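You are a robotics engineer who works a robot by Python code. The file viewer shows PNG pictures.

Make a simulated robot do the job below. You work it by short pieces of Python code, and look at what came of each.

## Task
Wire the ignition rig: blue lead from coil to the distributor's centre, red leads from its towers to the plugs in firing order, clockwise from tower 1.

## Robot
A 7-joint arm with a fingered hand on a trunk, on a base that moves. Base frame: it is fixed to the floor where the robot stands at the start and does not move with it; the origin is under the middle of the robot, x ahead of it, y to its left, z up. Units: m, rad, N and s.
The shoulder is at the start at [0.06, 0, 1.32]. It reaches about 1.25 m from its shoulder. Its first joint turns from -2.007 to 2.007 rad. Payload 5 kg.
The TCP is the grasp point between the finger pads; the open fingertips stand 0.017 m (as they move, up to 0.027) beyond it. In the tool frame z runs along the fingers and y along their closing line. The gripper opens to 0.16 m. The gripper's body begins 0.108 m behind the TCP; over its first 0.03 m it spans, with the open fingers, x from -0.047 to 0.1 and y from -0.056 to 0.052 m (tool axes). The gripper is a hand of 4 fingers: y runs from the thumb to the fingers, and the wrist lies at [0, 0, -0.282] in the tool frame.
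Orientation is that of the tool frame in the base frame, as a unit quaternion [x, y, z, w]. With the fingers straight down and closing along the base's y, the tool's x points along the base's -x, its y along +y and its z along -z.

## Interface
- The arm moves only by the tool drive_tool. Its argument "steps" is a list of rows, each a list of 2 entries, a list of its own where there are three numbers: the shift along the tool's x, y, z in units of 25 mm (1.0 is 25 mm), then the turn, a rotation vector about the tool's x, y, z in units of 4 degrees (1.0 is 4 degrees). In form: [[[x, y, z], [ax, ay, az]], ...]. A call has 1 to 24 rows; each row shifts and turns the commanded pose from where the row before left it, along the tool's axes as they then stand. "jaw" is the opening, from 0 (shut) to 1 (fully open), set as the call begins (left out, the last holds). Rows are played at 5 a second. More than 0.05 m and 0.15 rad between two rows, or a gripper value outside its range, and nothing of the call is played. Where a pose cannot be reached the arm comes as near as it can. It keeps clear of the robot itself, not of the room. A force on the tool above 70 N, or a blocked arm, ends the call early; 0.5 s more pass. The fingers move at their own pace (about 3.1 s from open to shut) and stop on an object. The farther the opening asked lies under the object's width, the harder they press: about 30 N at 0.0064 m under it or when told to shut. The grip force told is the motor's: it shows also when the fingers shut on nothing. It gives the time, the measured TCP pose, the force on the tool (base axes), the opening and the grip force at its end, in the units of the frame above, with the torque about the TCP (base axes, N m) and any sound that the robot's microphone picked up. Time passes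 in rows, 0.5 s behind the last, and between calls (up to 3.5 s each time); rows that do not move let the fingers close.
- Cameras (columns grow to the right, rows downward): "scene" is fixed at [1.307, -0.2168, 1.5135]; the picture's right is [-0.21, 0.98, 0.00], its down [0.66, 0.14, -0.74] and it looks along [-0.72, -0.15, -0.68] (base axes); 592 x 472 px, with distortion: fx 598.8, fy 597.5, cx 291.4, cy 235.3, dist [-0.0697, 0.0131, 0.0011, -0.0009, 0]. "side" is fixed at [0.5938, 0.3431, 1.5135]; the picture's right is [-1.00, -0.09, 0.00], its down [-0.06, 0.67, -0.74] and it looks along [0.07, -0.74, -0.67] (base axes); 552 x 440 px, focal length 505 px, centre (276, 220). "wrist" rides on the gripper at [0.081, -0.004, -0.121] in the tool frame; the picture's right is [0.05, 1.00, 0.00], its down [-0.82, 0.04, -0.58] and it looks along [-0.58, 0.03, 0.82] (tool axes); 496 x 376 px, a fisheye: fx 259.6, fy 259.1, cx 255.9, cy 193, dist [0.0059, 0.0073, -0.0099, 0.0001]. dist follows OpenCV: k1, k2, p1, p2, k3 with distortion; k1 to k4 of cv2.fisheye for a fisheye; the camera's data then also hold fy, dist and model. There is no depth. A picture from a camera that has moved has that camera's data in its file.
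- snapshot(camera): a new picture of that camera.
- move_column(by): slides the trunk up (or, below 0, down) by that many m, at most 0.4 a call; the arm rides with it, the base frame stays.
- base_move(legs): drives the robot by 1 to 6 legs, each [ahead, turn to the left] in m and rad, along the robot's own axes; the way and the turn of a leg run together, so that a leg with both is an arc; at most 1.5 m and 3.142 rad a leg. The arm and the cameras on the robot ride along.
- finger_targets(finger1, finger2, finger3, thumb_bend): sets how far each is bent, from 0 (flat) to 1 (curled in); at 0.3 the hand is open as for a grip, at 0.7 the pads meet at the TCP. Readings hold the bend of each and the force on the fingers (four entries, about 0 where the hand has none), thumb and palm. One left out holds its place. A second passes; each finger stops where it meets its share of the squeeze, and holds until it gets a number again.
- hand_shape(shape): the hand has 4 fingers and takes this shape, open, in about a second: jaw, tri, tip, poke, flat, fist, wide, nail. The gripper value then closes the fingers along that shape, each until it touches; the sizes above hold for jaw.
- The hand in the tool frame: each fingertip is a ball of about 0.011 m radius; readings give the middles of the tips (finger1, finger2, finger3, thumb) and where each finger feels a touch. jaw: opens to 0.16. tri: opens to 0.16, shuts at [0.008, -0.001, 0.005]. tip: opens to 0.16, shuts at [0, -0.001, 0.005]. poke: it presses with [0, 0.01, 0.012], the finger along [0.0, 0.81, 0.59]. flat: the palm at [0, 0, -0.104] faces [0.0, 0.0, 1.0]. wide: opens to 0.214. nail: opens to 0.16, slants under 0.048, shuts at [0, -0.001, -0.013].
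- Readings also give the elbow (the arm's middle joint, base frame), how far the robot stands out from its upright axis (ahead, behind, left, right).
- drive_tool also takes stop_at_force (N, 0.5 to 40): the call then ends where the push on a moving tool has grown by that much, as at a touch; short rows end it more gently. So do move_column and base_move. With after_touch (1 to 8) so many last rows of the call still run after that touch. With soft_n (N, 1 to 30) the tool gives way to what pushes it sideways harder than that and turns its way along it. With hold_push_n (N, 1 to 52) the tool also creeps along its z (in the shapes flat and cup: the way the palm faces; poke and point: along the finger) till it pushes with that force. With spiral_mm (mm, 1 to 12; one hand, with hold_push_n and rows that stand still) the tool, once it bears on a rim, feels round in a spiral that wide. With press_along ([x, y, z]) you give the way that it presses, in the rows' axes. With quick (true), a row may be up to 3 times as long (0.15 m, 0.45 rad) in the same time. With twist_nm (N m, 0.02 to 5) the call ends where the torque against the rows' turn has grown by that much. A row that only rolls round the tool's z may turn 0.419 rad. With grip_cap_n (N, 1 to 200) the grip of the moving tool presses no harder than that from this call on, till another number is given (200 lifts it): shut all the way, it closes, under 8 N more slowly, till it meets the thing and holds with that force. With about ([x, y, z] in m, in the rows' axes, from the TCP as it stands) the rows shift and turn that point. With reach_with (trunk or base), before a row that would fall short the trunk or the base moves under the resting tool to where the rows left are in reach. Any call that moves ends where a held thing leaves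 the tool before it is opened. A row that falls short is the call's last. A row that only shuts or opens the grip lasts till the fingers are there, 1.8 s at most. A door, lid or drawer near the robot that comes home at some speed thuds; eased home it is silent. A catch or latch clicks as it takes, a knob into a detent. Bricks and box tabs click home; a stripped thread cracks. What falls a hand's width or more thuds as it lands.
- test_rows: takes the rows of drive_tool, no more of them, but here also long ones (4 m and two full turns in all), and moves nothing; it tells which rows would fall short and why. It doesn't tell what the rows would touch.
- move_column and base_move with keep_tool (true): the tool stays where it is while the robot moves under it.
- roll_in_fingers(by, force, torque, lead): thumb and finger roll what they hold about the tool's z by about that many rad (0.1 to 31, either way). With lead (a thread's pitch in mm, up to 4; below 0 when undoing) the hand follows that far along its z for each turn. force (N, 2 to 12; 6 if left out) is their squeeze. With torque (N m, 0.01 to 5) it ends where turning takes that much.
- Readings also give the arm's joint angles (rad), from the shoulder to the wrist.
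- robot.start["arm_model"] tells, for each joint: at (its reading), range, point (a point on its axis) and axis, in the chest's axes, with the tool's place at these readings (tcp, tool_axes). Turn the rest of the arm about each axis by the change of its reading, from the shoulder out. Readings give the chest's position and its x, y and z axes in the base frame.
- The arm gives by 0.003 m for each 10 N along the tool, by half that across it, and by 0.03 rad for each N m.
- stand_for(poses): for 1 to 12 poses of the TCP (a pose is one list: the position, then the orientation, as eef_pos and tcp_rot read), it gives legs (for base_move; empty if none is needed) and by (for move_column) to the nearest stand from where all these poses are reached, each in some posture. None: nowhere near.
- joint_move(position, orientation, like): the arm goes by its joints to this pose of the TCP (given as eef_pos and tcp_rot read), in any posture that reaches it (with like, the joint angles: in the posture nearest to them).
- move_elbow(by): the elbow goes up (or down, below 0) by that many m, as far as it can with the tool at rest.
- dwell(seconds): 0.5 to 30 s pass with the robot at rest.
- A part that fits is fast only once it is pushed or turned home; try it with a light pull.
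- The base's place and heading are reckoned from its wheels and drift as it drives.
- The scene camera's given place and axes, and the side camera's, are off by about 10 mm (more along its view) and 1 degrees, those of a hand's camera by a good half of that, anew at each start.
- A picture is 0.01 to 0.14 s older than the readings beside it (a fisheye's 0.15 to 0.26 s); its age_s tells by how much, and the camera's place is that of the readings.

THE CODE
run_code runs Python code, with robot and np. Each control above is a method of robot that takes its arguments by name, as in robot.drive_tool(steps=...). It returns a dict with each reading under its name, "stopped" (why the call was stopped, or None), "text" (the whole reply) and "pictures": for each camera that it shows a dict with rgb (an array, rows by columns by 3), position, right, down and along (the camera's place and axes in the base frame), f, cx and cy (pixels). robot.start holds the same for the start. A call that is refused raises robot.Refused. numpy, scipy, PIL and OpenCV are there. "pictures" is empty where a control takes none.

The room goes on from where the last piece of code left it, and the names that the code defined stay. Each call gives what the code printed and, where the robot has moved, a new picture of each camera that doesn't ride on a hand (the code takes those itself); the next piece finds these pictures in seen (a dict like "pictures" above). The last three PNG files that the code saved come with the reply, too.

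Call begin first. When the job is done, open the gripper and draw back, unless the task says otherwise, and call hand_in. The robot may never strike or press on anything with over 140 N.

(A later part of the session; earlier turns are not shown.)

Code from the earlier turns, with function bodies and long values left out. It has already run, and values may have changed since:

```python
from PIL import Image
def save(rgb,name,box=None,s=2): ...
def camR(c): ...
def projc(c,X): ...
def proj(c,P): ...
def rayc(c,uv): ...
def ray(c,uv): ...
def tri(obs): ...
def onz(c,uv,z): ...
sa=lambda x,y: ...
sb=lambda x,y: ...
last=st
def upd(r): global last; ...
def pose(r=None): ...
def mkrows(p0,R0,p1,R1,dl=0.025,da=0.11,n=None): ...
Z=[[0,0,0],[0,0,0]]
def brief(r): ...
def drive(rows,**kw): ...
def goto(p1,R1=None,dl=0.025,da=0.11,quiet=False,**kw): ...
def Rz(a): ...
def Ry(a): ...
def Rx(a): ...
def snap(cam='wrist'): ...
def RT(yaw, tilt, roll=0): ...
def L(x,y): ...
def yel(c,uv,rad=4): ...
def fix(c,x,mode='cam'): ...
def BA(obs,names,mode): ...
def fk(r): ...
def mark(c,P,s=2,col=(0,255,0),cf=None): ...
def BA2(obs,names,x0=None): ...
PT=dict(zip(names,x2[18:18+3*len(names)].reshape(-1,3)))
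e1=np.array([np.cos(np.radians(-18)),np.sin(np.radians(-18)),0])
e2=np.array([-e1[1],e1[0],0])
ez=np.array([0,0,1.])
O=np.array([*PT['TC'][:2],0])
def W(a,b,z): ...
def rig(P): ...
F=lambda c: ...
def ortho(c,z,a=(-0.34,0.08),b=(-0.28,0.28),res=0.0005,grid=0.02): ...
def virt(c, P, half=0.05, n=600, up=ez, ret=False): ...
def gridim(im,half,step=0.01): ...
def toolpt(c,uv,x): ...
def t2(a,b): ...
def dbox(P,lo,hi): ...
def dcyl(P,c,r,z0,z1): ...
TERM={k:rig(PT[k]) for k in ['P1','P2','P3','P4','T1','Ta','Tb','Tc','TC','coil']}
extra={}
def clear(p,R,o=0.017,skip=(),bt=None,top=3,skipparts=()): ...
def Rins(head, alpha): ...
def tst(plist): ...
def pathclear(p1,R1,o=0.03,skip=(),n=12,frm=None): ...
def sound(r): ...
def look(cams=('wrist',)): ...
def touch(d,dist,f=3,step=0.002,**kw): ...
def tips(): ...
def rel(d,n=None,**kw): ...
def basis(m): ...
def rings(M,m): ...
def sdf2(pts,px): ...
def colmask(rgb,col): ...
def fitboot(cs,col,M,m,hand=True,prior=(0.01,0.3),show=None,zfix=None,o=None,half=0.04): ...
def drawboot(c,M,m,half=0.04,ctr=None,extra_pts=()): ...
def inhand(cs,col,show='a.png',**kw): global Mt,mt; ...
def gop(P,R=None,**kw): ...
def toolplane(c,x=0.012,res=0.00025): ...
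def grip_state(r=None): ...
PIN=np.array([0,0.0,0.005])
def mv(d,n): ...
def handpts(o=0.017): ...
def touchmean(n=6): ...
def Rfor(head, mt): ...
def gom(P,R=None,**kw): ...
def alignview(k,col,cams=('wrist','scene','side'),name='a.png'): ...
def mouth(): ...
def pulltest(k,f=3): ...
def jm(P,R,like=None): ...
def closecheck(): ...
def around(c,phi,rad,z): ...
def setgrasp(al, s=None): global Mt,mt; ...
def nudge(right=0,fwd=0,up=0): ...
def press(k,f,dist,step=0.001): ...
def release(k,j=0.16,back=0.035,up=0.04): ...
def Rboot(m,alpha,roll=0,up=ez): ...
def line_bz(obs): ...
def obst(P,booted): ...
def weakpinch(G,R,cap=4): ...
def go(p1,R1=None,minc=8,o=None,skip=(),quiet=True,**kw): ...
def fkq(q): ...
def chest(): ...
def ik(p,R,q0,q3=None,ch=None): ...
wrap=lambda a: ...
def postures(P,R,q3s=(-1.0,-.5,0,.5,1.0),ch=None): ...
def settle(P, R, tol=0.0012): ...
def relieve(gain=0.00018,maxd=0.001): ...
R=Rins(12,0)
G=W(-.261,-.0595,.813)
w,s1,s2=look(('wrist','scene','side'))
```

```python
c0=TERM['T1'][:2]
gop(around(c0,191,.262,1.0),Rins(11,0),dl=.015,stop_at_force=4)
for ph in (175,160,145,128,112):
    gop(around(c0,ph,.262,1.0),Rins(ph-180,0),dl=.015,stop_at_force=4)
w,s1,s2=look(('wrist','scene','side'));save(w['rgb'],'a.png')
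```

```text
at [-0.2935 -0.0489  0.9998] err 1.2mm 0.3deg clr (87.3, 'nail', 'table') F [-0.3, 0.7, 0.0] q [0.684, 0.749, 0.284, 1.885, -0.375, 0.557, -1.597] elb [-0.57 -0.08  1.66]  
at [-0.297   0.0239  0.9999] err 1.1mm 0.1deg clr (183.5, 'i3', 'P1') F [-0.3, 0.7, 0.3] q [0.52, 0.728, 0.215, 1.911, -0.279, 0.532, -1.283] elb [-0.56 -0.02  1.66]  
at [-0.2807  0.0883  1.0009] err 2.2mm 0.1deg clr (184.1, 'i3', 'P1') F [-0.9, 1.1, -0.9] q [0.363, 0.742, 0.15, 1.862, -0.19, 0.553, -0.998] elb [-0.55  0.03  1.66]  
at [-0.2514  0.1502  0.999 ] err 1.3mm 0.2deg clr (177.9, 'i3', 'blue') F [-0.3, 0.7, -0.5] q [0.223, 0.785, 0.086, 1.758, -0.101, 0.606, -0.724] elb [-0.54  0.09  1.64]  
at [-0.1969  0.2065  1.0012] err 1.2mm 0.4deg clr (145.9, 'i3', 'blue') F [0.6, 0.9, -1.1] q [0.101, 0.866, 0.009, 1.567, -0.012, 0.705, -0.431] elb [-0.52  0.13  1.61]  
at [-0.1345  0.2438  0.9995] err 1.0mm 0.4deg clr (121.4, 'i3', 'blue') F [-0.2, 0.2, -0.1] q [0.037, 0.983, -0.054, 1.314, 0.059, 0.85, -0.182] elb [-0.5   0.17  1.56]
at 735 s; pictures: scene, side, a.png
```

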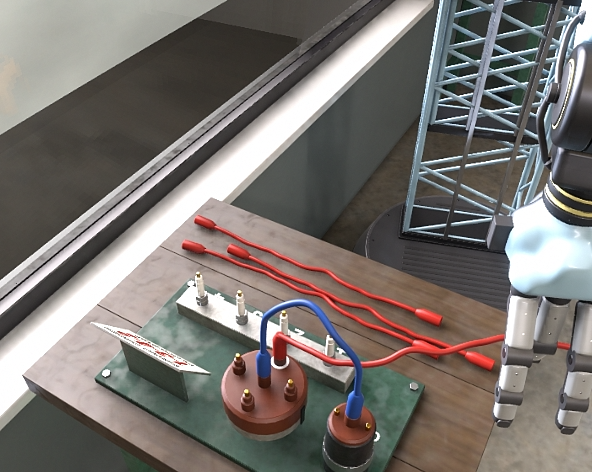

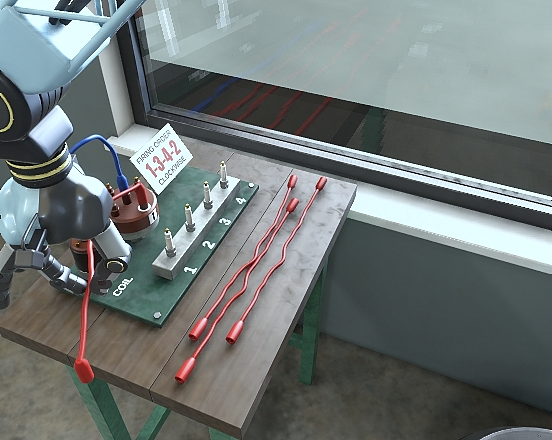

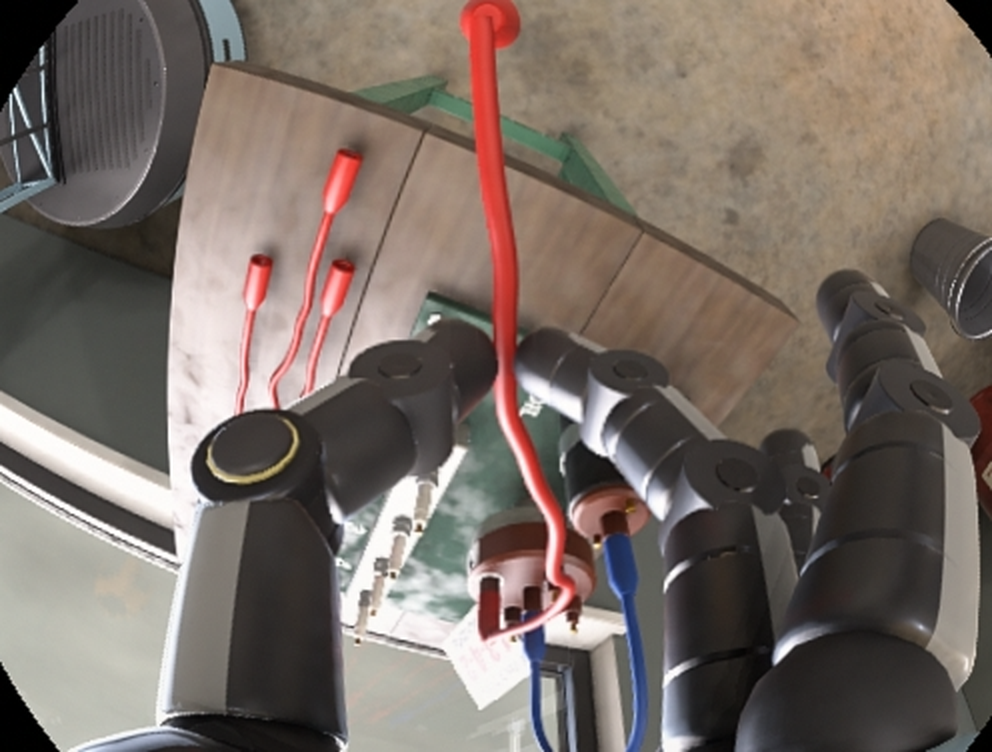

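```python
gop(around(c0,114,.275,.93),Rins(-66,0),dl=.012,stop_at_force=4)
gop(around(c0,114,.262,.86),Rins(-66,0),dl=.012,stop_at_force=4)
w,=look();save(w['rgb'],'b.png')
gop(around(c0,114,.246,.818),Rins(-66,0),dl=.008,stop_at_force=4,minc=2)
w,s1,s2=look(('wrist','scene','side'));save(w['rgb'],'a.png')
```

```text
at [-0.1479  0.2508  0.9291] err 1.0mm 0.1deg clr (116.5, 'nail', 'table') F [0.0, -0.2, -0.2] q [0.031, 1.056, -0.04, 1.344, 0.056, 0.738, -0.197] elb [-0.49  0.17  1.53]  
at [-0.1419  0.2392  0.8597] err 0.7mm 0.1deg clr (46.5, 'nail', 'table') F [-1.0, 0.4, -0.3] q [0.051, 1.164, -0.035, 1.29, 0.054, 0.686, -0.209] elb [-0.46  0.17  1.47]  
at [-0.1359  0.225   0.8189] err 0.9mm 0.2deg clr (4.5, 'nail', 'table') F [0.4, -0.2, -0.9] q [0.072, 1.237, -0.031, 1.237, 0.052, 0.663, -0.227] elb [-0.45  0.16  1.44]
at 747 s; pictures: scene, side, b.png, a.png
```

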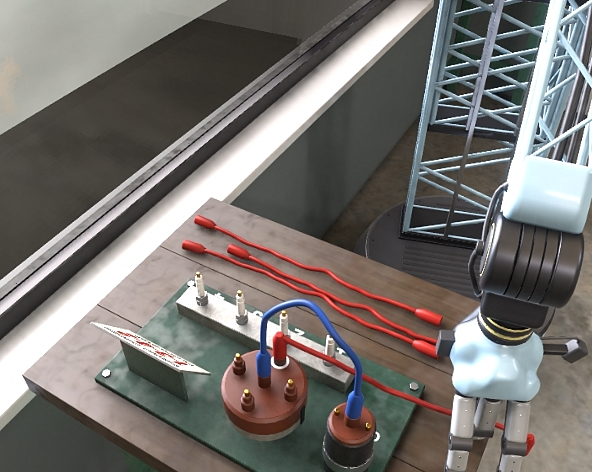

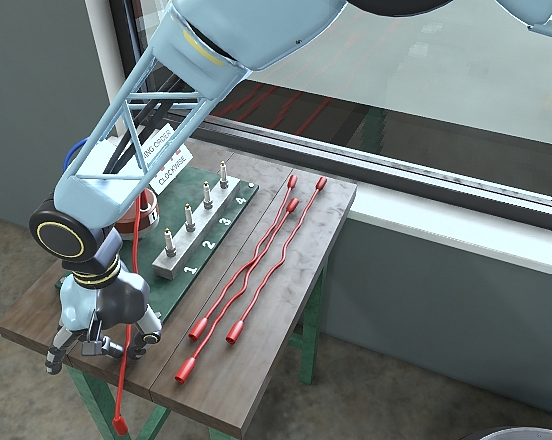

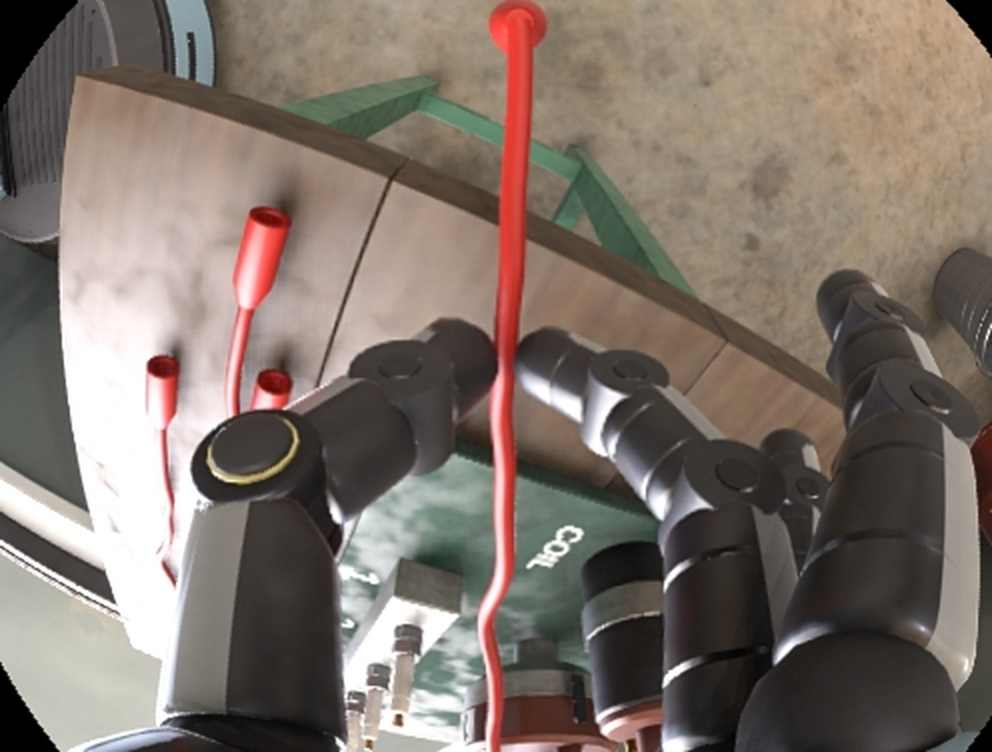

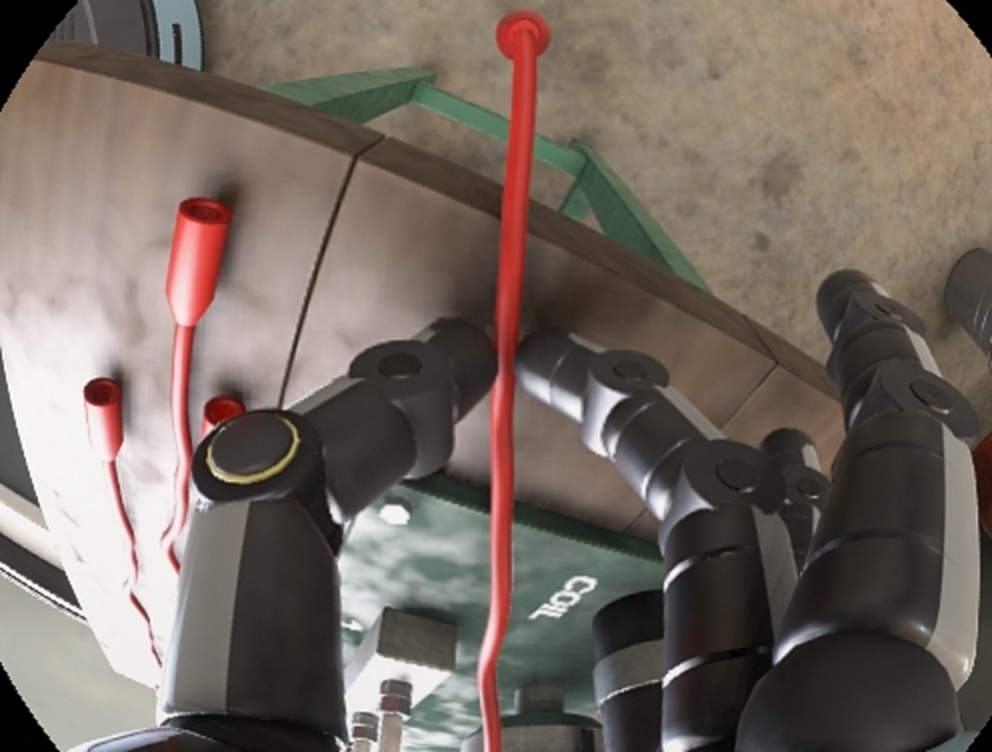

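```python
drive([Z]*3,jaw=0.18);drive([Z]*2)
gop(around(c0,114,.246,.90),Rins(-66,0),dl=.015,minc=2)
w,=look();save(w['rgb'],'a.png')
gop(W(-.25,.20,.93),Rins(-80,0))
w,s1,s2=look(('wrist','scene','side'))
Image.fromarray(ortho(w,.8085,a=(-.37,-.10),b=(0,.36),res=.0004)).save('b.png')
```

```text
at [-0.1365  0.2232  0.8985] err 2.2mm 0.2deg clr (5.1, 'nail', 'table') F [0.0, 0.5, 0.9] q [0.056, 1.108, -0.059, 1.302, 0.08, 0.733, -0.244] elb [-0.47  0.16  1.5 ]  
at [-0.2484  0.2005  0.9307] err 1.8mm 0.4deg clr (83.4, 'i3', 'coilb') F [0.7, -0.8, -0.9] q [0.014, 0.904, -0.101, 1.709, 0.155, 0.532, -0.073] elb [-0.52  0.17  1.59]
at 753 s; pictures: scene, side, a.png, b.png
```

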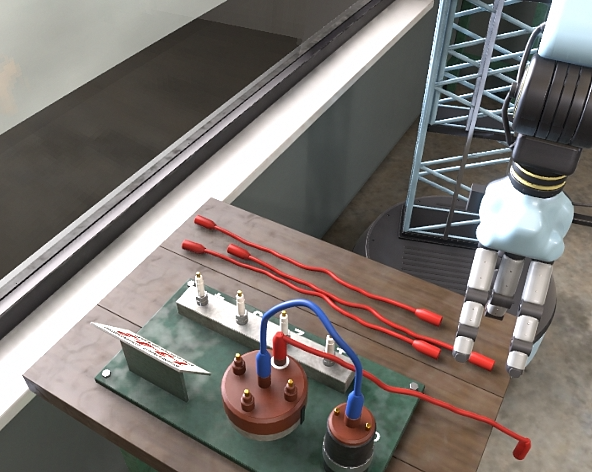

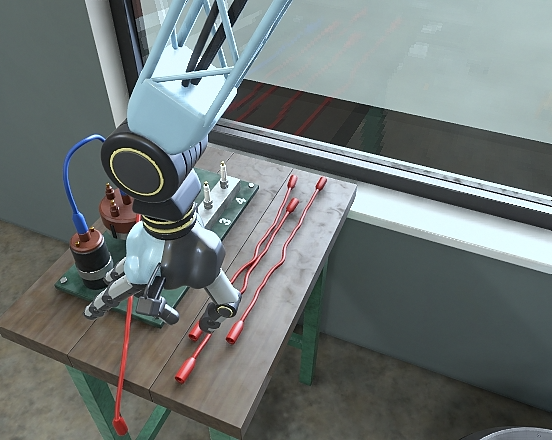

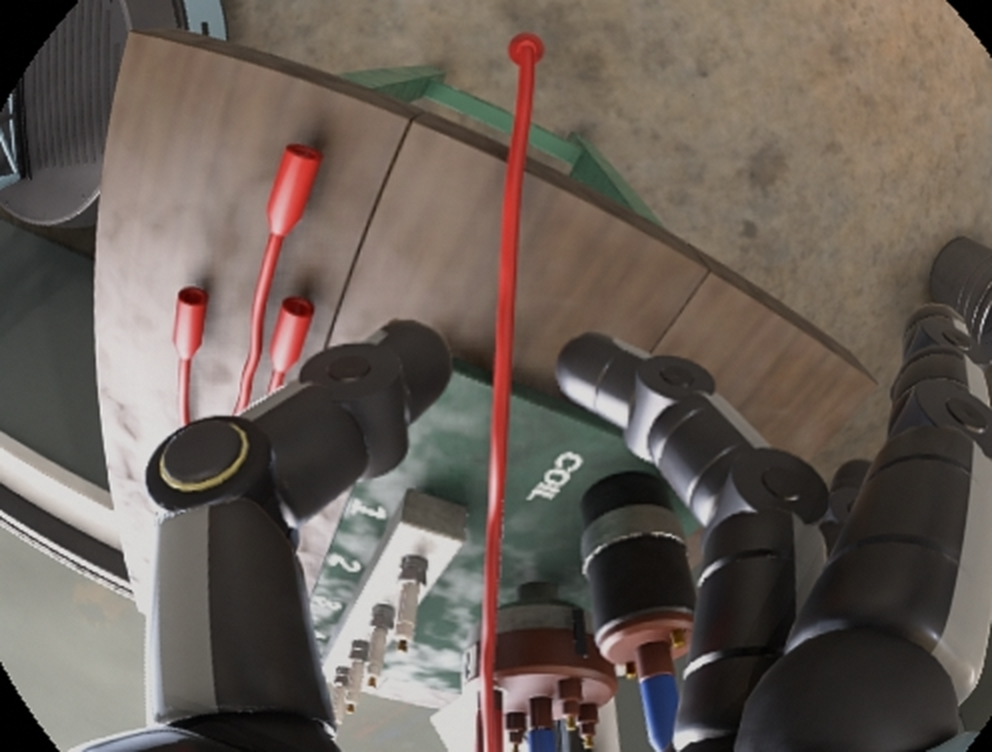

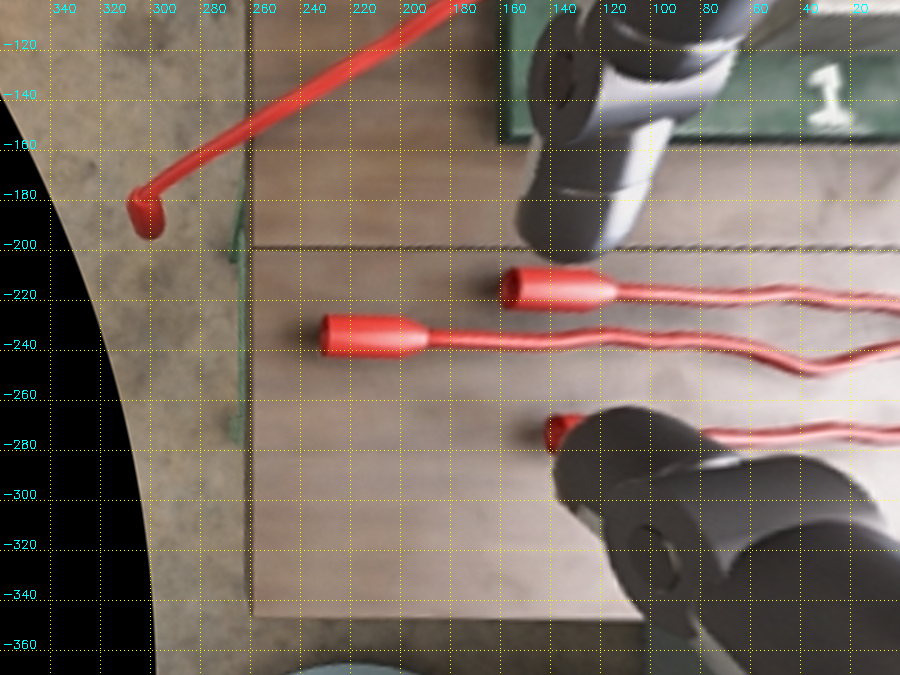

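```python
extra['red1']=(np.array([np.array([-.036,0,.955])*(1-t)+np.array([-.152,.26,.8035])*t-np.array([0,0,.02*4*t*(1-t)]) for t in np.linspace(0.03,1,25)]+[[-.175,.305,z] for z in (.79,.77,.755)]),0.005)
print(extra['blue'][0].shape,extra['blue'][1])
gop(W(-.29,.15,.93),Rins(0,0))
wa,=look()
R=Rins(90,0)
gop(W(-.275,.122,.87),R)
wb,=look()
M,m=fitboot([wa,wb],'red',W(-.275,.141,.8085),e2,show='a.png',zfix=.8085,o=.03);print(rig(M),rig(O+m))
save(wb['rgb'],'b.png')
```

```text
(25, 3) 0.006
at [-0.2905  0.1509  0.9313] err 1.7mm 0.4deg clr (86.2, 'i3', 'red1') F [0.0, 0.1, -0.4] q [0.305, 0.857, 0.204, 1.854, -0.365, 0.464, -1.101] elb [-0.51  0.06  1.61]  
at [-0.275   0.1218  0.8692] err 0.8mm 0.3deg clr (56.5, 'nail', 'table') F [-0.1, -0.2, -0.7] q [0.576, 1.047, 0.499, 1.784, -0.904, 0.56, -2.316] elb [-0.48 -0.05  1.54]  
[-0.2733  0.1379  0.8089] [0.012  0.9987 0.0489]
at 760 s; pictures: scene, side, a.png, b.png
```

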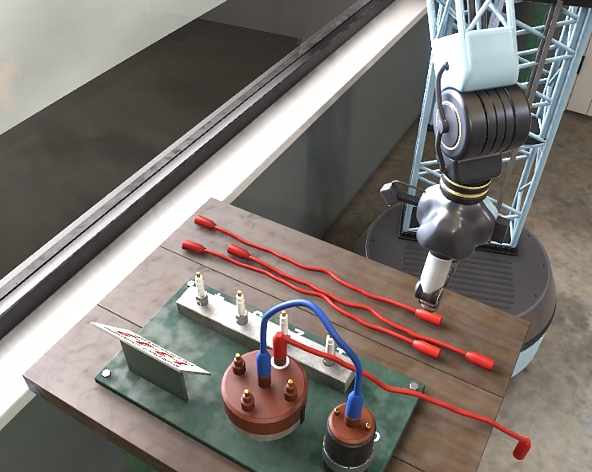

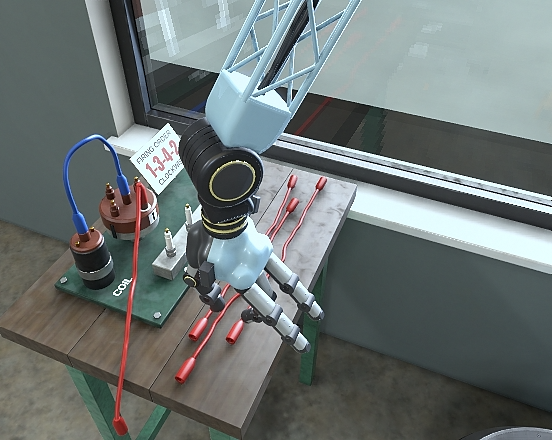

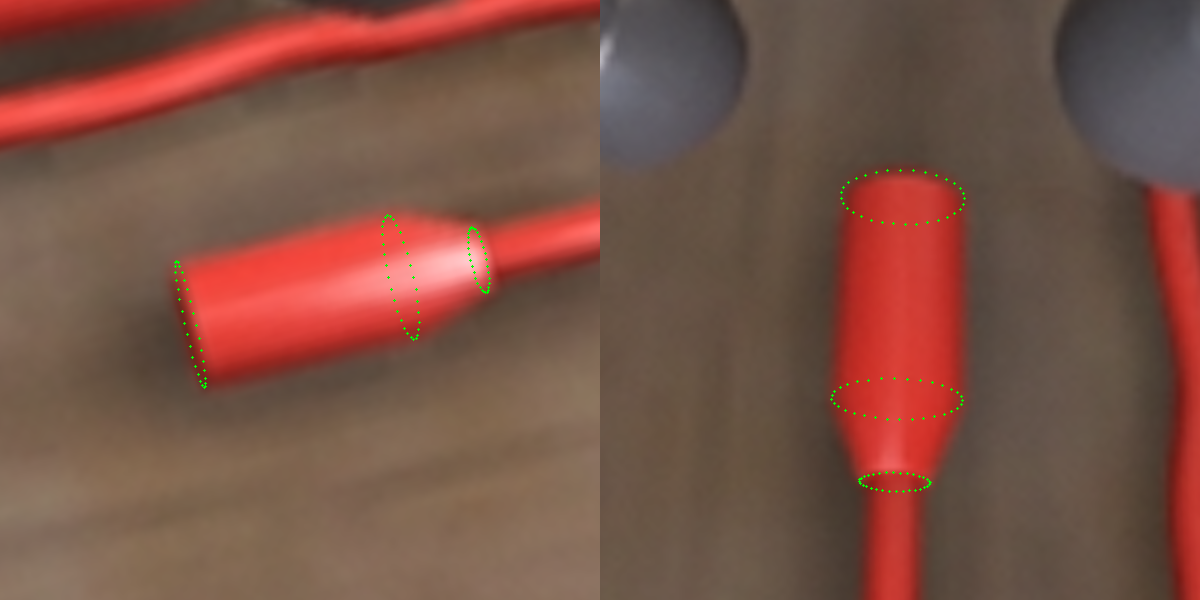

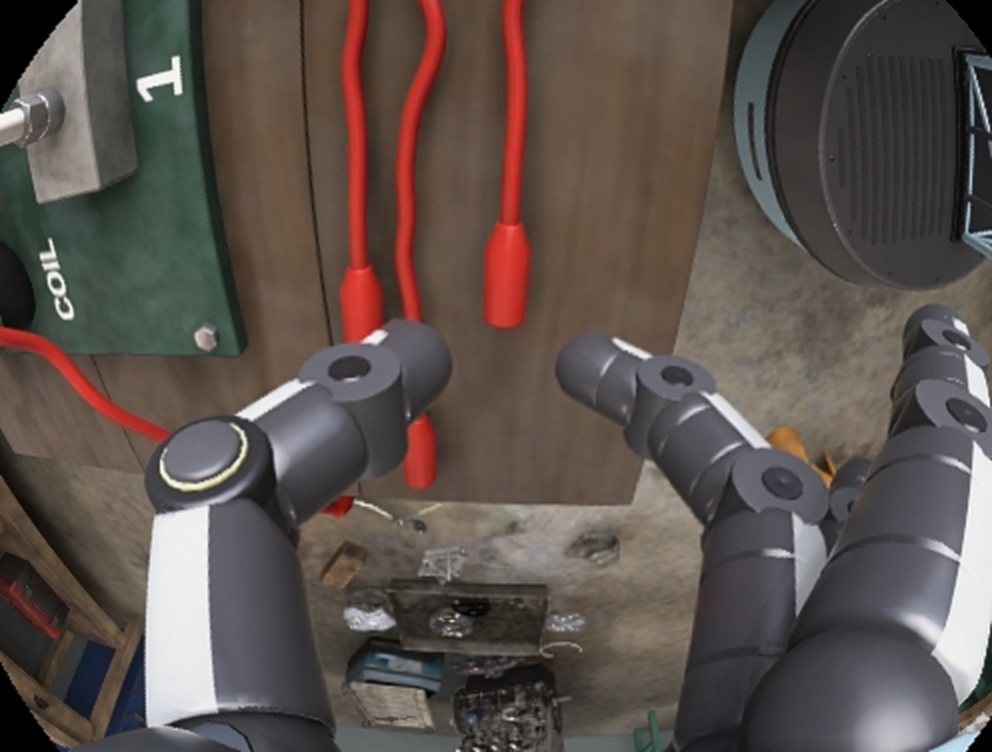

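```python
G=M-.017*m
weakpinch(G,R)
rel(.001*ez,n=1);grip_state()
zs=rig(pose()[0]+R@PIN)[2];print(zs)
def slide(pts,R,zs,dl=.012):
    for a_,b_ in pts:
        gop(W(a_,b_,zs),R,minc=-3,dl=dl);print('   op',last['opening'],last['finger forces'])
        if last['opening']<.006: print('LOST');return False
    return True
zs=.8142
slide([(-.283,.16),(-.297,.21),(-.302,.25)],R,zs)
w,=look();save(w['rgb'],'a.png')
```

```text
at [-0.2745  0.121   0.8276] err 1.9mm 0.3deg clr (12.5, 'nail', 'table') F [0.5, -0.4, 0.1] q [0.545, 1.112, 0.456, 1.749, -0.934, 0.517, -2.29] elb [-0.47 -0.04  1.5 ]  
touch: moved 13.5 pin [-0.273   0.12    0.8141] F [-0.8, 0.7, 0.6] ff [0.0, 0.0, 0.0, 0.0, 0.6, 0.1] op 0.0303 | stopped in row 11: the force on the tool changed by as much as was asked; the commanded pose now lies on the row's line, as far along as the tool got {'touch': [None, None, None, [-0.0023, -0.0309, 0.0188]], 'stopped in row 11': "the force on the tool changed by as much as was asked; the commanded pose now lies on the row's line, as far along as the tool got"}
  t 766.6 op 0.0123 F 4.4 [0.0, 3.2, 0.0, 0.0, 4.3, 0.0] tips [[29.9, 106.4, -0.3], [0.5, 17.0, 5.5], [-30.0, 106.3, -1.9], [-0.5, -18.3, 3.9]] touch [None, [0.1, 7.6, 7.3], None, [-1.0, -12.3, 11.8]] 
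rel [0. 0. 1.] pin [-0.2747  0.1192  0.814 ] F [-0.3, 0.2, 0.1] ff [0.0, 3.2, 0.1, 0.1, 3.0, 0.0] op 0.0122 3.8 |  {'touch': [None, [0.0001, 0.0079, 0.0073], None, [-0.0001, -0.0081, 0.008]]}
  t 767.1 op 0.0122 F 3.8 [0.0, 3.2, 0.1, 0.1, 3.0, 0.0] tips [[29.9, 106.4, -0.3], [0.5, 17.0, 5.5], [-30.0, 106.3, -1.9], [-0.5, -18.3, 3.9]] touch [None, [0.1, 7.9, 7.3], None, [-0.1, -8.1, 8.0]] 
0.814
at [-0.2821  0.1617  0.8158] err 2.5mm 0.4deg clr (0.5, 'nail', 'table') F [0.7, -0.5, 1.0] q [0.478, 1.131, 0.447, 1.742, -0.934, 0.501, -2.231] elb [-0.46 -0.01  1.49]  
   op 0.0122 [0.0, 3.1, 0.0, 0.0, 3.0, 0.1]
at [-0.2975  0.2102  0.8138] err 0.7mm 0.3deg clr (0.7, 'nail', 'table') F [0.3, -0.8, 3.2] q [0.386, 1.122, 0.426, 1.759, -0.942, 0.476, -2.14] elb [-0.45  0.03  1.5 ]  
   op 0.0122 [0.1, 3.3, 0.0, 0.1, 5.2, 0.0]
at [-0.3022  0.2507  0.8146] err 0.8mm 0.2deg clr (0.2, 'nail', 'table') F [0.1, -0.5, 0.4] q [0.326, 1.129, 0.433, 1.738, -0.927, 0.49, -2.098] elb [-0.46  0.06  1.49]  
   op 0.0122 [0.0, 3.2, 0.0, 0.0, 3.3, 0.0]
at 772 s; pictures: scene, side, a.png
```

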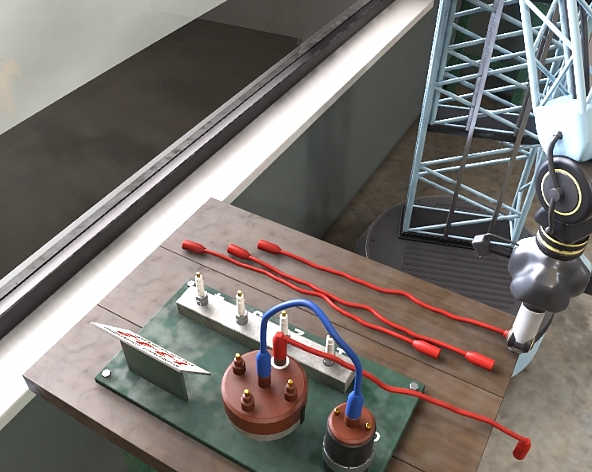

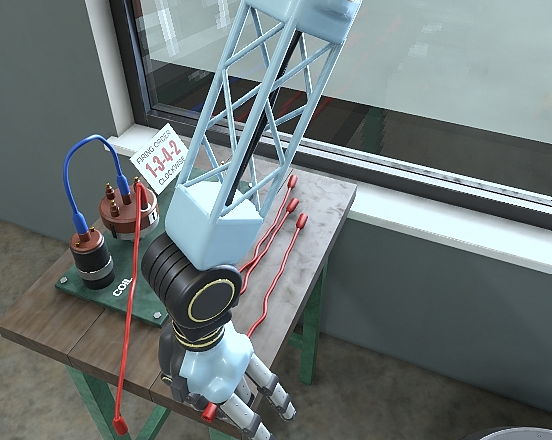

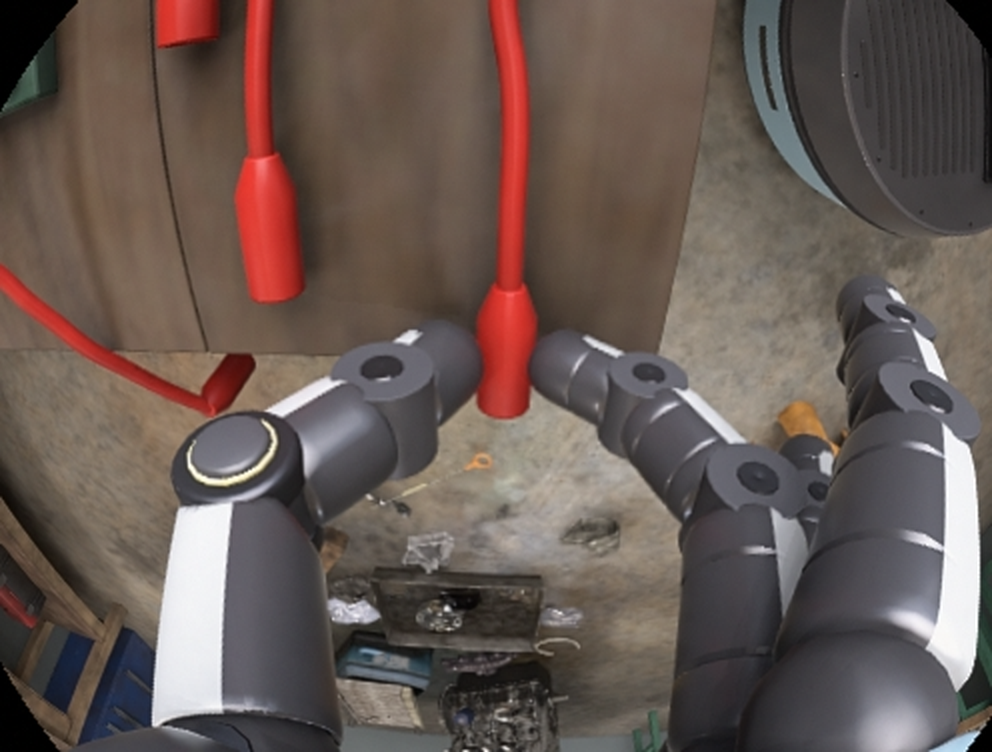

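```python
slide([(-.303,.29),(-.303,.335)],R,.8146)
gop(W(-.303,.338,.800),R,dl=.006)
drive([Z]*3,jaw=0.2);drive([Z]*3)
w,=look();save(w['rgb'],'b.png')
gop(W(-.303,.338,.85),R,dl=.015)
gop(W(-.37,.31,.83),Rins(10,25))
upd(robot.dwell(seconds=1.5))
wa,=look();save(wa['rgb'],'a.png')
```

```text
at [-0.303   0.2898  0.814 ] err 0.6mm 0.6deg clr (1.1, 'nail', 'table') F [-1.0, 0.0, 0.3] q [0.265, 1.143, 0.44, 1.696, -0.906, 0.527, -2.059] elb [-0.45  0.09  1.49]  
   op 0.0122 [0.0, 3.1, 0.0, 0.1, 3.0, 0.0]
at [-0.3028  0.3348  0.8126] err 2.0mm 0.2deg clr (20.7, 'ttip', 'table') F [1.0, -0.1, 0.7] q [0.213, 1.164, 0.461, 1.648, -0.888, 0.552, -2.042] elb [-0.45  0.11  1.48]  
   op 0.0122 [0.1, 3.0, 0.0, 0.0, 3.0, 0.0]
at [-0.3036  0.3383  0.8025] err 2.6mm 0.2deg clr (55.6, 'i1', 'table') F [0.4, -0.4, 1.0] q [0.202, 1.185, 0.452, 1.634, -0.894, 0.541, -2.035] elb [-0.45  0.12  1.47]  
at [-0.3022  0.3385  0.8479] err 2.3mm 0.3deg clr (57.4, 'i1', 'table') F [0.4, 0.5, 0.6] q [0.223, 1.108, 0.483, 1.677, -0.864, 0.583, -2.044] elb [-0.46  0.11  1.51]  
at [-0.3699  0.3092  0.8317] err 1.8mm 0.3deg clr (28.8, 'ttip', 'table') F [-0.3, 0.5, -0.7] q [-0.468, 1.03, -0.293, 2.124, -0.117, -0.386, -0.946] elb [-0.59  0.35  1.54]
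at 785 s; pictures: scene, side, b.png, a.png
```

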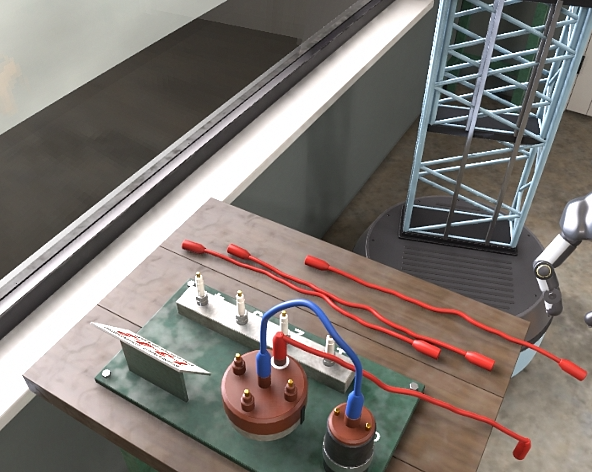

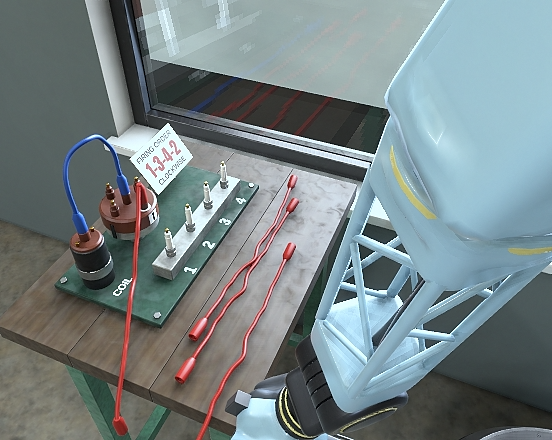

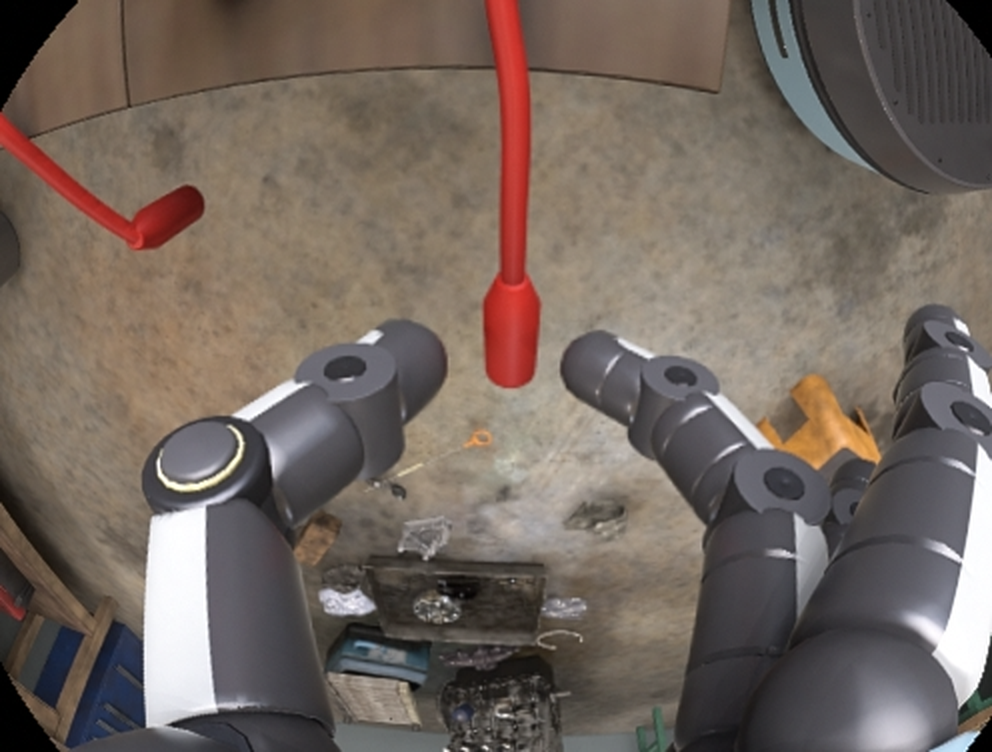

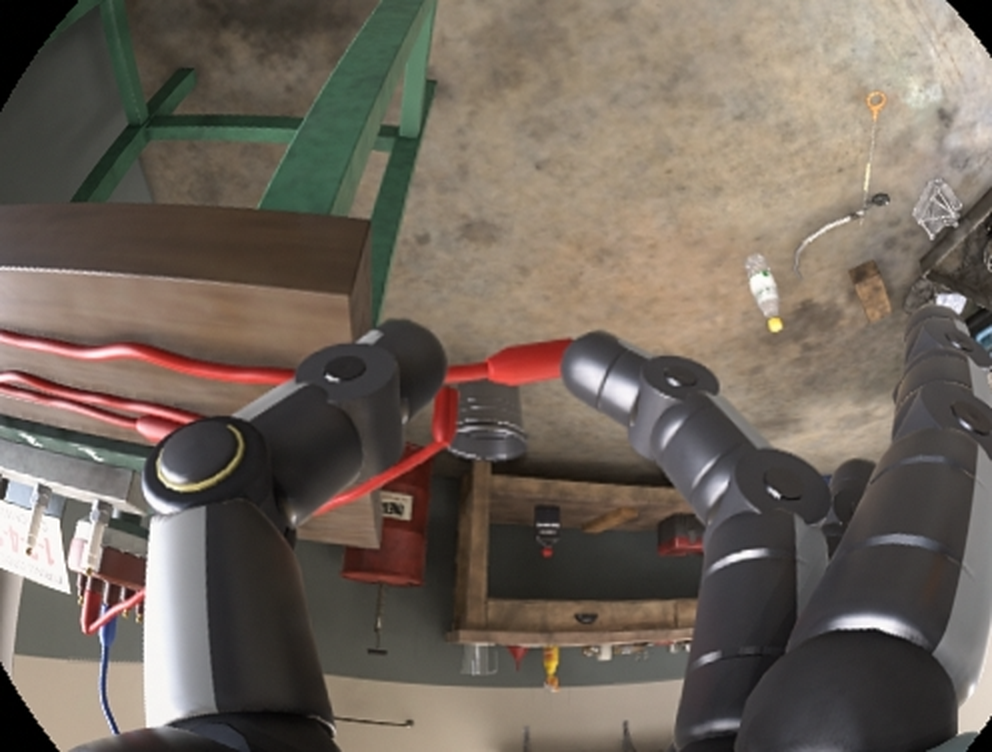

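```python
def table(k,bt,als=(25,35,45,60,75,-35,-45,-60,-75),hs=range(-180,180,15),skip=('blue','red1')):
    print(k,'booted',sorted(bt));print('     '+''.join(f'{h:5d}' for h in hs))
    for al in als:
        row=[]
        for h in hs:
            R=Rins(h,al);G=PT[k]+(0.0195-0.0125)*ez
            row.append(clear(G-R@PIN,R,0.02,skip=(k,)+tuple(skip),bt=bt)[0][0])
        print(f'{al:4d} '+''.join(f'{int(v):5d}' if v>-3 else '    .' for v in row))
B={'coil','TC','T1'}
for k in ('Ta','Tb','Tc'): table(k,B)
for k in ('P4','P3','P2'): table(k,B)
```

```text
Ta booted ['T1', 'TC', 'coil']
      -180 -165 -150 -135 -120 -105  -90  -75  -60  -45  -30  -15    0   15   30   45   60   75   90  105  120  135  150  165
  25     .    .   -2    5    9   15   17   11    5    .    .    .    .    .    .    .    3    9    5    .    .   -2    .    .
  35     .    .    .   -1    8   14   16   12    2   -2    .    .    .    .    .    .    0    5    0    .    .   -2    .    .
  45     .    .    .    .   -1   13   14   11   -1    .    .    .    .    .    .    .   -1    2    .    .    .    .    .    .
  60     .   -2    .    .    .    5   11    4    .    .    .    .    .    .    .    .    .    1    .    .    .    .    .    .
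  75     .   -2    .    .    .    4   15    3    .    .    .    .    .    .    .    .    .   -2    .    .    .    .    .    .
 -35     .    .    .   -2    2   13   18    5    6   -2    .    .    .    .    .   -1    7    9    .    .    .    .    .    .
 -45     .    .    .    .   -1   11   13    1   -1    .    .    .    .    .    .    .    5    5    .    .    .    .    .    .
 -60     .    .    .    .    .    3    6    0    .    .    .    .    .    .    .    .    3    0    .    .    .    .    .    .
 -75     .    .    .    .    .    3    0    0    .    .    .    .    .    .    .    .    1    .    .    .    .    .    .    .
Tb booted ['T1', 'TC', 'coil']
      -180 -165 -150 -135 -120 -105  -90  -75  -60  -45  -30  -15    0   15   30   45   60   75   90  105  120  135  150  165
  25     2   13   10    4    0    .    .    .    .    .    3   -1    .    2    .    0    .    .    .    .    1    5   10    .
  35     1   16    9    2    0    .    .    .    .    .    1    .    .   -2    .   -1    .    .    .    .    1    4    8    .
  45     1   15    8    1   -1    .    .    .    .    .   -1    .    .    .    .    .    .    .    .    .    1    3    7    .
  60     0   15    8    1   -1    .    .    .    .    .    .    .    .    .    .    .    .    .    .   -2    1    2   -2    .
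  75     .   15    8    1   -1    .    .    .    .    .    .    .    .    .    .    .    .    .    .    .    .    .    .    .
 -35     .    .    .    .    1    .    .    .    .   -1    7   11   13    .   -1    .    .    .    .    .    0    3    9   16
 -45     1    .    .    .    .    .    .    .    .    .    5    8    8    .    .    .    .    .    .    .   -1    2    8   16
 -60     8    .    .    .    .    .    .    .    .    .    .    3    0    .    .    .    .    .    .    .   -1    1    8   15
 -75     9    .    .    .    .    .    .    .    .    .    .   -1    .    .    .    .    .    .    .    .   -1    2    7   16
Tc booted ['T1', 'TC', 'coil']
      -180 -165 -150 -135 -120 -105  -90  -75  -60  -45  -30  -15    0   15   30   45   60   75   90  105  120  135  150  165
  25     .    .    .    .    .    .    1   13    9    0    .    .    .    .    .    .    4   10   19   16   10    4    0    .
  35     .    .    .    .    .    .    .    9    7   -1    .    .    .    .    .   -2    6    6   18   13    9    2    0    .
  45     .    .    .    .    .    .    .    5    5    .    .    .    .    .    .   -1    7    2   14    9    8    2   -1    .
  60     .    .    .    .    .    .    .    .    3    .    .    .    .    .    .    0    7    0    7    .    8    1   -1    .
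  75     .    .    .    .    .    .    .    .    1    .    .    .    .    .    .    .    4    0    .    .    .    .    .    .
 -35     .    .    .   -2    .    .    0    6    0    .    .    .    .    .    .    .    2   13   16   14    8    4    1    .
 -45     .    .    .    .    .    .    .    3   -1    .    .    .    .    .    .    .   -2   13   15   13    7    3    1    .
 -60     .    .    .    .    .    .    .    .    .    .    .    .    .    .    .    .    .    0   14   13    7    2    1   -2
 -75     .    .    .    .    .    .    .    .    .    .    .    .    .    .    .    .    .    .    .    .    .    3    0   -2
P4 booted ['T1', 'TC', 'coil']
      -180 -165 -150 -135 -120 -105  -90  -75  -60  -45  -30  -15    0   15   30   45   60   75   90  105  120  135  150  165
  25    26   24   25   13    1   -1    2   12   21   14   16    0   20   20   26   40   44   48   51   49   43   39   36   31
  35    16   18   21   10   -2    .   -1    9   20   12   13   -2   17   22   28   40   43   48   51   48   42   38   27   17
  45     .    .    4    5    .    .    .    5   21   12   12    .   14   24   32   40   43   48   52   48   42   38    9    .
  60     .    .    .    .    .    .    .    0   16   13    9    .   11   25   37   41   44   48   53   48   42   22    2    .
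  75     .    .    .    .    .    .    .    .    9    2    4    .    7   19   36   37   37   37   28   37   37    4    .    .
 -35    17   -2   14   25   36   47   51   43   33   26   21   22   26   31   36   38   26   13   -1    .   -2    7   22   12
 -45    14    .   12   19   30   37   36   38   28   20   17   19   25   32   36   38   29   10    .    .    .    4   20   12
 -60     8    .    9   11    .   -1   15   22   18   10    9   16   25   32   36   39   25    3    .    .    .    1    9    5
 -75     .    .    .    .    .    .    .    .    8    0    2   13   24   32   36   39   18    .    .    .    .    0    .    .
P3 booted ['T1', 'TC', 'coil']
      -180 -165 -150 -135 -120 -105  -90  -75  -60  -45  -30  -15    0   15   30   45   60   75   90  105  120  135  150  165
  25    20   20   13    .    1   -2    8    .    .    .    .   -2   20   20   25   31   38   47   51   49   41   27   16   12
  35    17   22    6    .    .    .    3    .    .    .    .   -2   17   22   22   26   34   43   51   47   36   25   14   10
  45     .    6   -1    .    .    .   -1    .    .    .    .    .   14   20   18   21   29   38   49   42   30   19    0    .
  60     .    .    .    .    .    .    .    .    .    .    .    .   10   16   10   11   19   31   43   34   21    .    .    .
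  75     .    .    .    .    .    .    .    .    .    .    .    .    7   13    2    0    9   23   25   22    4    .    .    .
 -35    -1   -2   13   12   14   10   20   36   33   26   22   22   17   10   14   26   26    9   -1    .    .    .    .    .
 -45     .    .    0    .    .    .   11   28   28   20   17   20   14    9   12   20   22    5    .    .   -2    .    .    .
 -60     .    .    .    .    .    .    7   21   18   10   10   16   10    8   10   13   16    0    .    .    .    .    .    .
 -75     .    .    .    .    .    .    .    .    8    0    2   13    7    4    4    3    9    .    .    .    .    .    .    .
P2 booted ['T1', 'TC', 'coil']
      -180 -165 -150 -135 -120 -105  -90  -75  -60  -45  -30  -15    0   15   30   45   60   75   90  105  120  135  150  165
  25    17    0   11   10    .    .    .    .    .    .    7   12   20   19   25   31   33   29   24   17    4    .    .    0
  35    -2    .    0   -1    .    .    .    .    .   -1   12   10   17   21   22   26   32   29   24   20    8    .    .    .
  45     .    .    .    .    .    .    .    .    .    2   12    8   14   20   18   21   28   29   17   19   13    .    .    .
  60     .    .    .    .    .    .    .    .    .    2    9    8   10   16   10   11   19   12    .   17   10    .    .    .
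  75     .    .    .    .    .    .    .    .    .    .    3    4    7   13    2    0    9    .    .    .    3    .    .    .
 -35    -1    0    0    1   -1    .    .    0   15   25   21   21   17   -2   13   25   11    .    .    .    .    .    .    .
 -45     .    .    .    .    .    .    .    4   20   19   16   19   14   -2   12   20   15    .    .    .    .    .    .    .
 -60     .    .    .    .    .    .    .    9   18    9    8   15   10    .    9   13   16    0    .    .    .    .    .    .
 -75     .    .    .    .    .    .    .    9    8   -1    1   12    7    .    4    3    9    .    .    .    .    .    .    .
at 785 s; pictures: none, as the robot has not moved
```

```python
M,m=fitboot([wa,w],'red',W(-.303,.355,.785),e2-.2*ez,show='a.png',o=.032);print(rig(M),rig(O+m),np.degrees(np.arcsin(m[2])))
G=M-.019*m
for al in (35,40,45):
  for roll in (-90,-60,-45,-30,0,30,45,60,90):
    R=Rboot(m,al,roll);s=ik(G-R@PIN,R,last['joint angles'],0)
    print(al,roll,rig(O+R[:,2]).round(2),clear(G-R@PIN,R,.032,top=2),None if s is None else s[0].round(2))
```

```text
[-0.3054  0.3517  0.7824] [-0.0236  0.9426 -0.333 ] -19.45015456351791
35 -90 [ 0.55  0.79 -0.27] [(-19.0, 'palm', 'table'), (-16.4, 't', 'table')] [ 0.18  1.46  0.    1.86 -0.79 -1.42 -0.33]
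35 -60 [ 0.48  0.69 -0.54] [(2.3, 't', 'table'), (7.7, 'palm', 'table')] [ 0.13  1.3   0.    1.94 -0.73 -1.07  0.15]
35 -45 [ 0.39  0.65 -0.66] [(9.7, 't', 'table'), (21.4, 'palm', 'table')] [ 0.11  1.24  0.    1.93 -0.81 -0.88  0.46]
35 -30 [ 0.27  0.61 -0.74] [(17.3, 't', 'table'), (34.3, 'palm', 'table')] [ 0.11  1.2   0.    1.89 -1.   -0.7   0.87]
35 0 [-0.01  0.58 -0.81] [(-8.6, 'i3', 'red1'), (12.1, 'i3', 'table')] [ 0.12  1.2   0.    1.7  -1.74 -0.62  1.99]
35 30 [-0.3   0.6  -0.74] [(-15.2, 'i3', 'table'), (5.0, 'i1', 'red1')] [ 0.15  1.3   0.    1.44 -2.21 -0.92  2.84]
35 45 [-0.42  0.63 -0.66] [(-26.0, 'i3', 'table'), (2.0, 'f', 'table')] [ 0.17  1.38  0.    1.29 -2.28 -1.12  3.12]
35 60 [-0.51  0.66 -0.54] [(-30.6, 'i3', 'table'), (-8.9, 'f', 'table')] [ 0.19  1.48  0.    1.14 -2.29 -1.31  3.37]
35 90 [-0.59  0.76 -0.27] [(-35.9, 'i3', 'table'), (-32.2, 'palm', 'table')] [ 0.22  1.68  0.    0.86 -2.2  -1.64 -2.44]
40 -90 [ 0.62  0.74 -0.26] [(-12.9, 't', 'table'), (-8.4, 'palm', 'table')] [ 0.14  1.47  0.    1.88 -0.67 -1.48 -0.36]
40 -60 [ 0.54  0.63 -0.56] [(8.2, 't', 'table'), (15.4, 'palm', 'table')] [ 0.08  1.29  0.    1.98 -0.58 -1.09  0.09]
40 -45 [ 0.44  0.58 -0.68] [(15.2, 't', 'table'), (29.0, 'palm', 'table')] [ 0.07  1.22  0.    1.97 -0.65 -0.86  0.38]
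40 -30 [ 0.31  0.54 -0.78] [(23.2, 't', 'table'), (37.0, 'i3', 'red1')] [ 0.07  1.17  0.    1.92 -0.86 -0.64  0.78]
40 0 [-0.01  0.51 -0.86] [(-9.5, 'i3', 'red1'), (17.2, 'i3', 'table')] [ 0.09  1.17  0.    1.71 -1.81 -0.54  2.08]
40 30 [-0.33  0.53 -0.78] [(-11.8, 'i3', 'table'), (8.0, 'i1', 'red1')] [ 0.12  1.29  0.    1.41 -2.32 -0.91  2.94]
40 45 [-0.47  0.56 -0.68] [(-22.2, 'i3', 'table'), (6.6, 'i1', 'red1')] [ 0.14  1.39  0.    1.24 -2.38 -1.14  3.21]
40 60 [-0.57  0.6  -0.56] [(-27.8, 'i3', 'table'), (-5.0, 'f', 'table')] [0.17 1.5  0.   1.07 0.77 1.36 0.3 ]
40 90 [-0.66  0.71 -0.26] [(-54.6, 'wrist', 'red1'), (-35.4, 'i3', 'table')] [ 0.21  1.74  0.    0.72 -2.24 -1.74 -2.38]
45 -90 [ 0.69  0.68 -0.24] [(-8.1, 't', 'table'), (1.9, 'palm', 'table')] [ 0.1   1.49  0.    1.9  -0.55 -1.55 -0.38]
45 -60 [ 0.6   0.56 -0.57] [(13.2, 't', 'table'), (23.3, 'palm', 'table')] [ 0.04  1.29  0.    2.01 -0.44 -1.11  0.04]
45 -45 [ 0.49  0.51 -0.71] [(20.9, 't', 'table'), (36.4, 'palm', 'table')] [ 0.03  1.21  0.    2.   -0.49 -0.84  0.3 ]
45 -30 [ 0.34  0.47 -0.81] [(28.1, 't', 'table'), (38.4, 'i3', 'red1')] [ 0.03  1.15  0.    1.94 -0.7  -0.58  0.69]
45 0 [-0.01  0.43 -0.9 ] [(-9.2, 'i3', 'red1'), (22.0, 'i3', 'table')] [ 0.05  1.15  0.    1.71 -1.91 -0.46  2.21]
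45 30 [-0.37  0.45 -0.81] [(-7.9, 'i3', 'table'), (10.8, 'i1', 'red1')] [ 0.1   1.29  0.    1.38 -2.42 -0.92  3.05]
45 45 [-0.51  0.49 -0.71] [(-17.8, 'i3', 'table'), (8.0, 'i1', 'red1')] [0.12 1.4  0.   1.19 0.68 1.17 0.14]
45 60 [-0.63  0.53 -0.57] [(-23.9, 'i3', 'table'), (-0.1, 'f', 'table')] [0.15 1.52 0.   0.99 0.69 1.42 0.36]
45 90 [-0.72  0.65 -0.24] [(-68.2, 'wrist', 'red1'), (-34.1, 'i3', 'table')] [0.19 1.82 0.   0.53 0.87 1.86 0.84]
at 785 s; pictures: a.png
```

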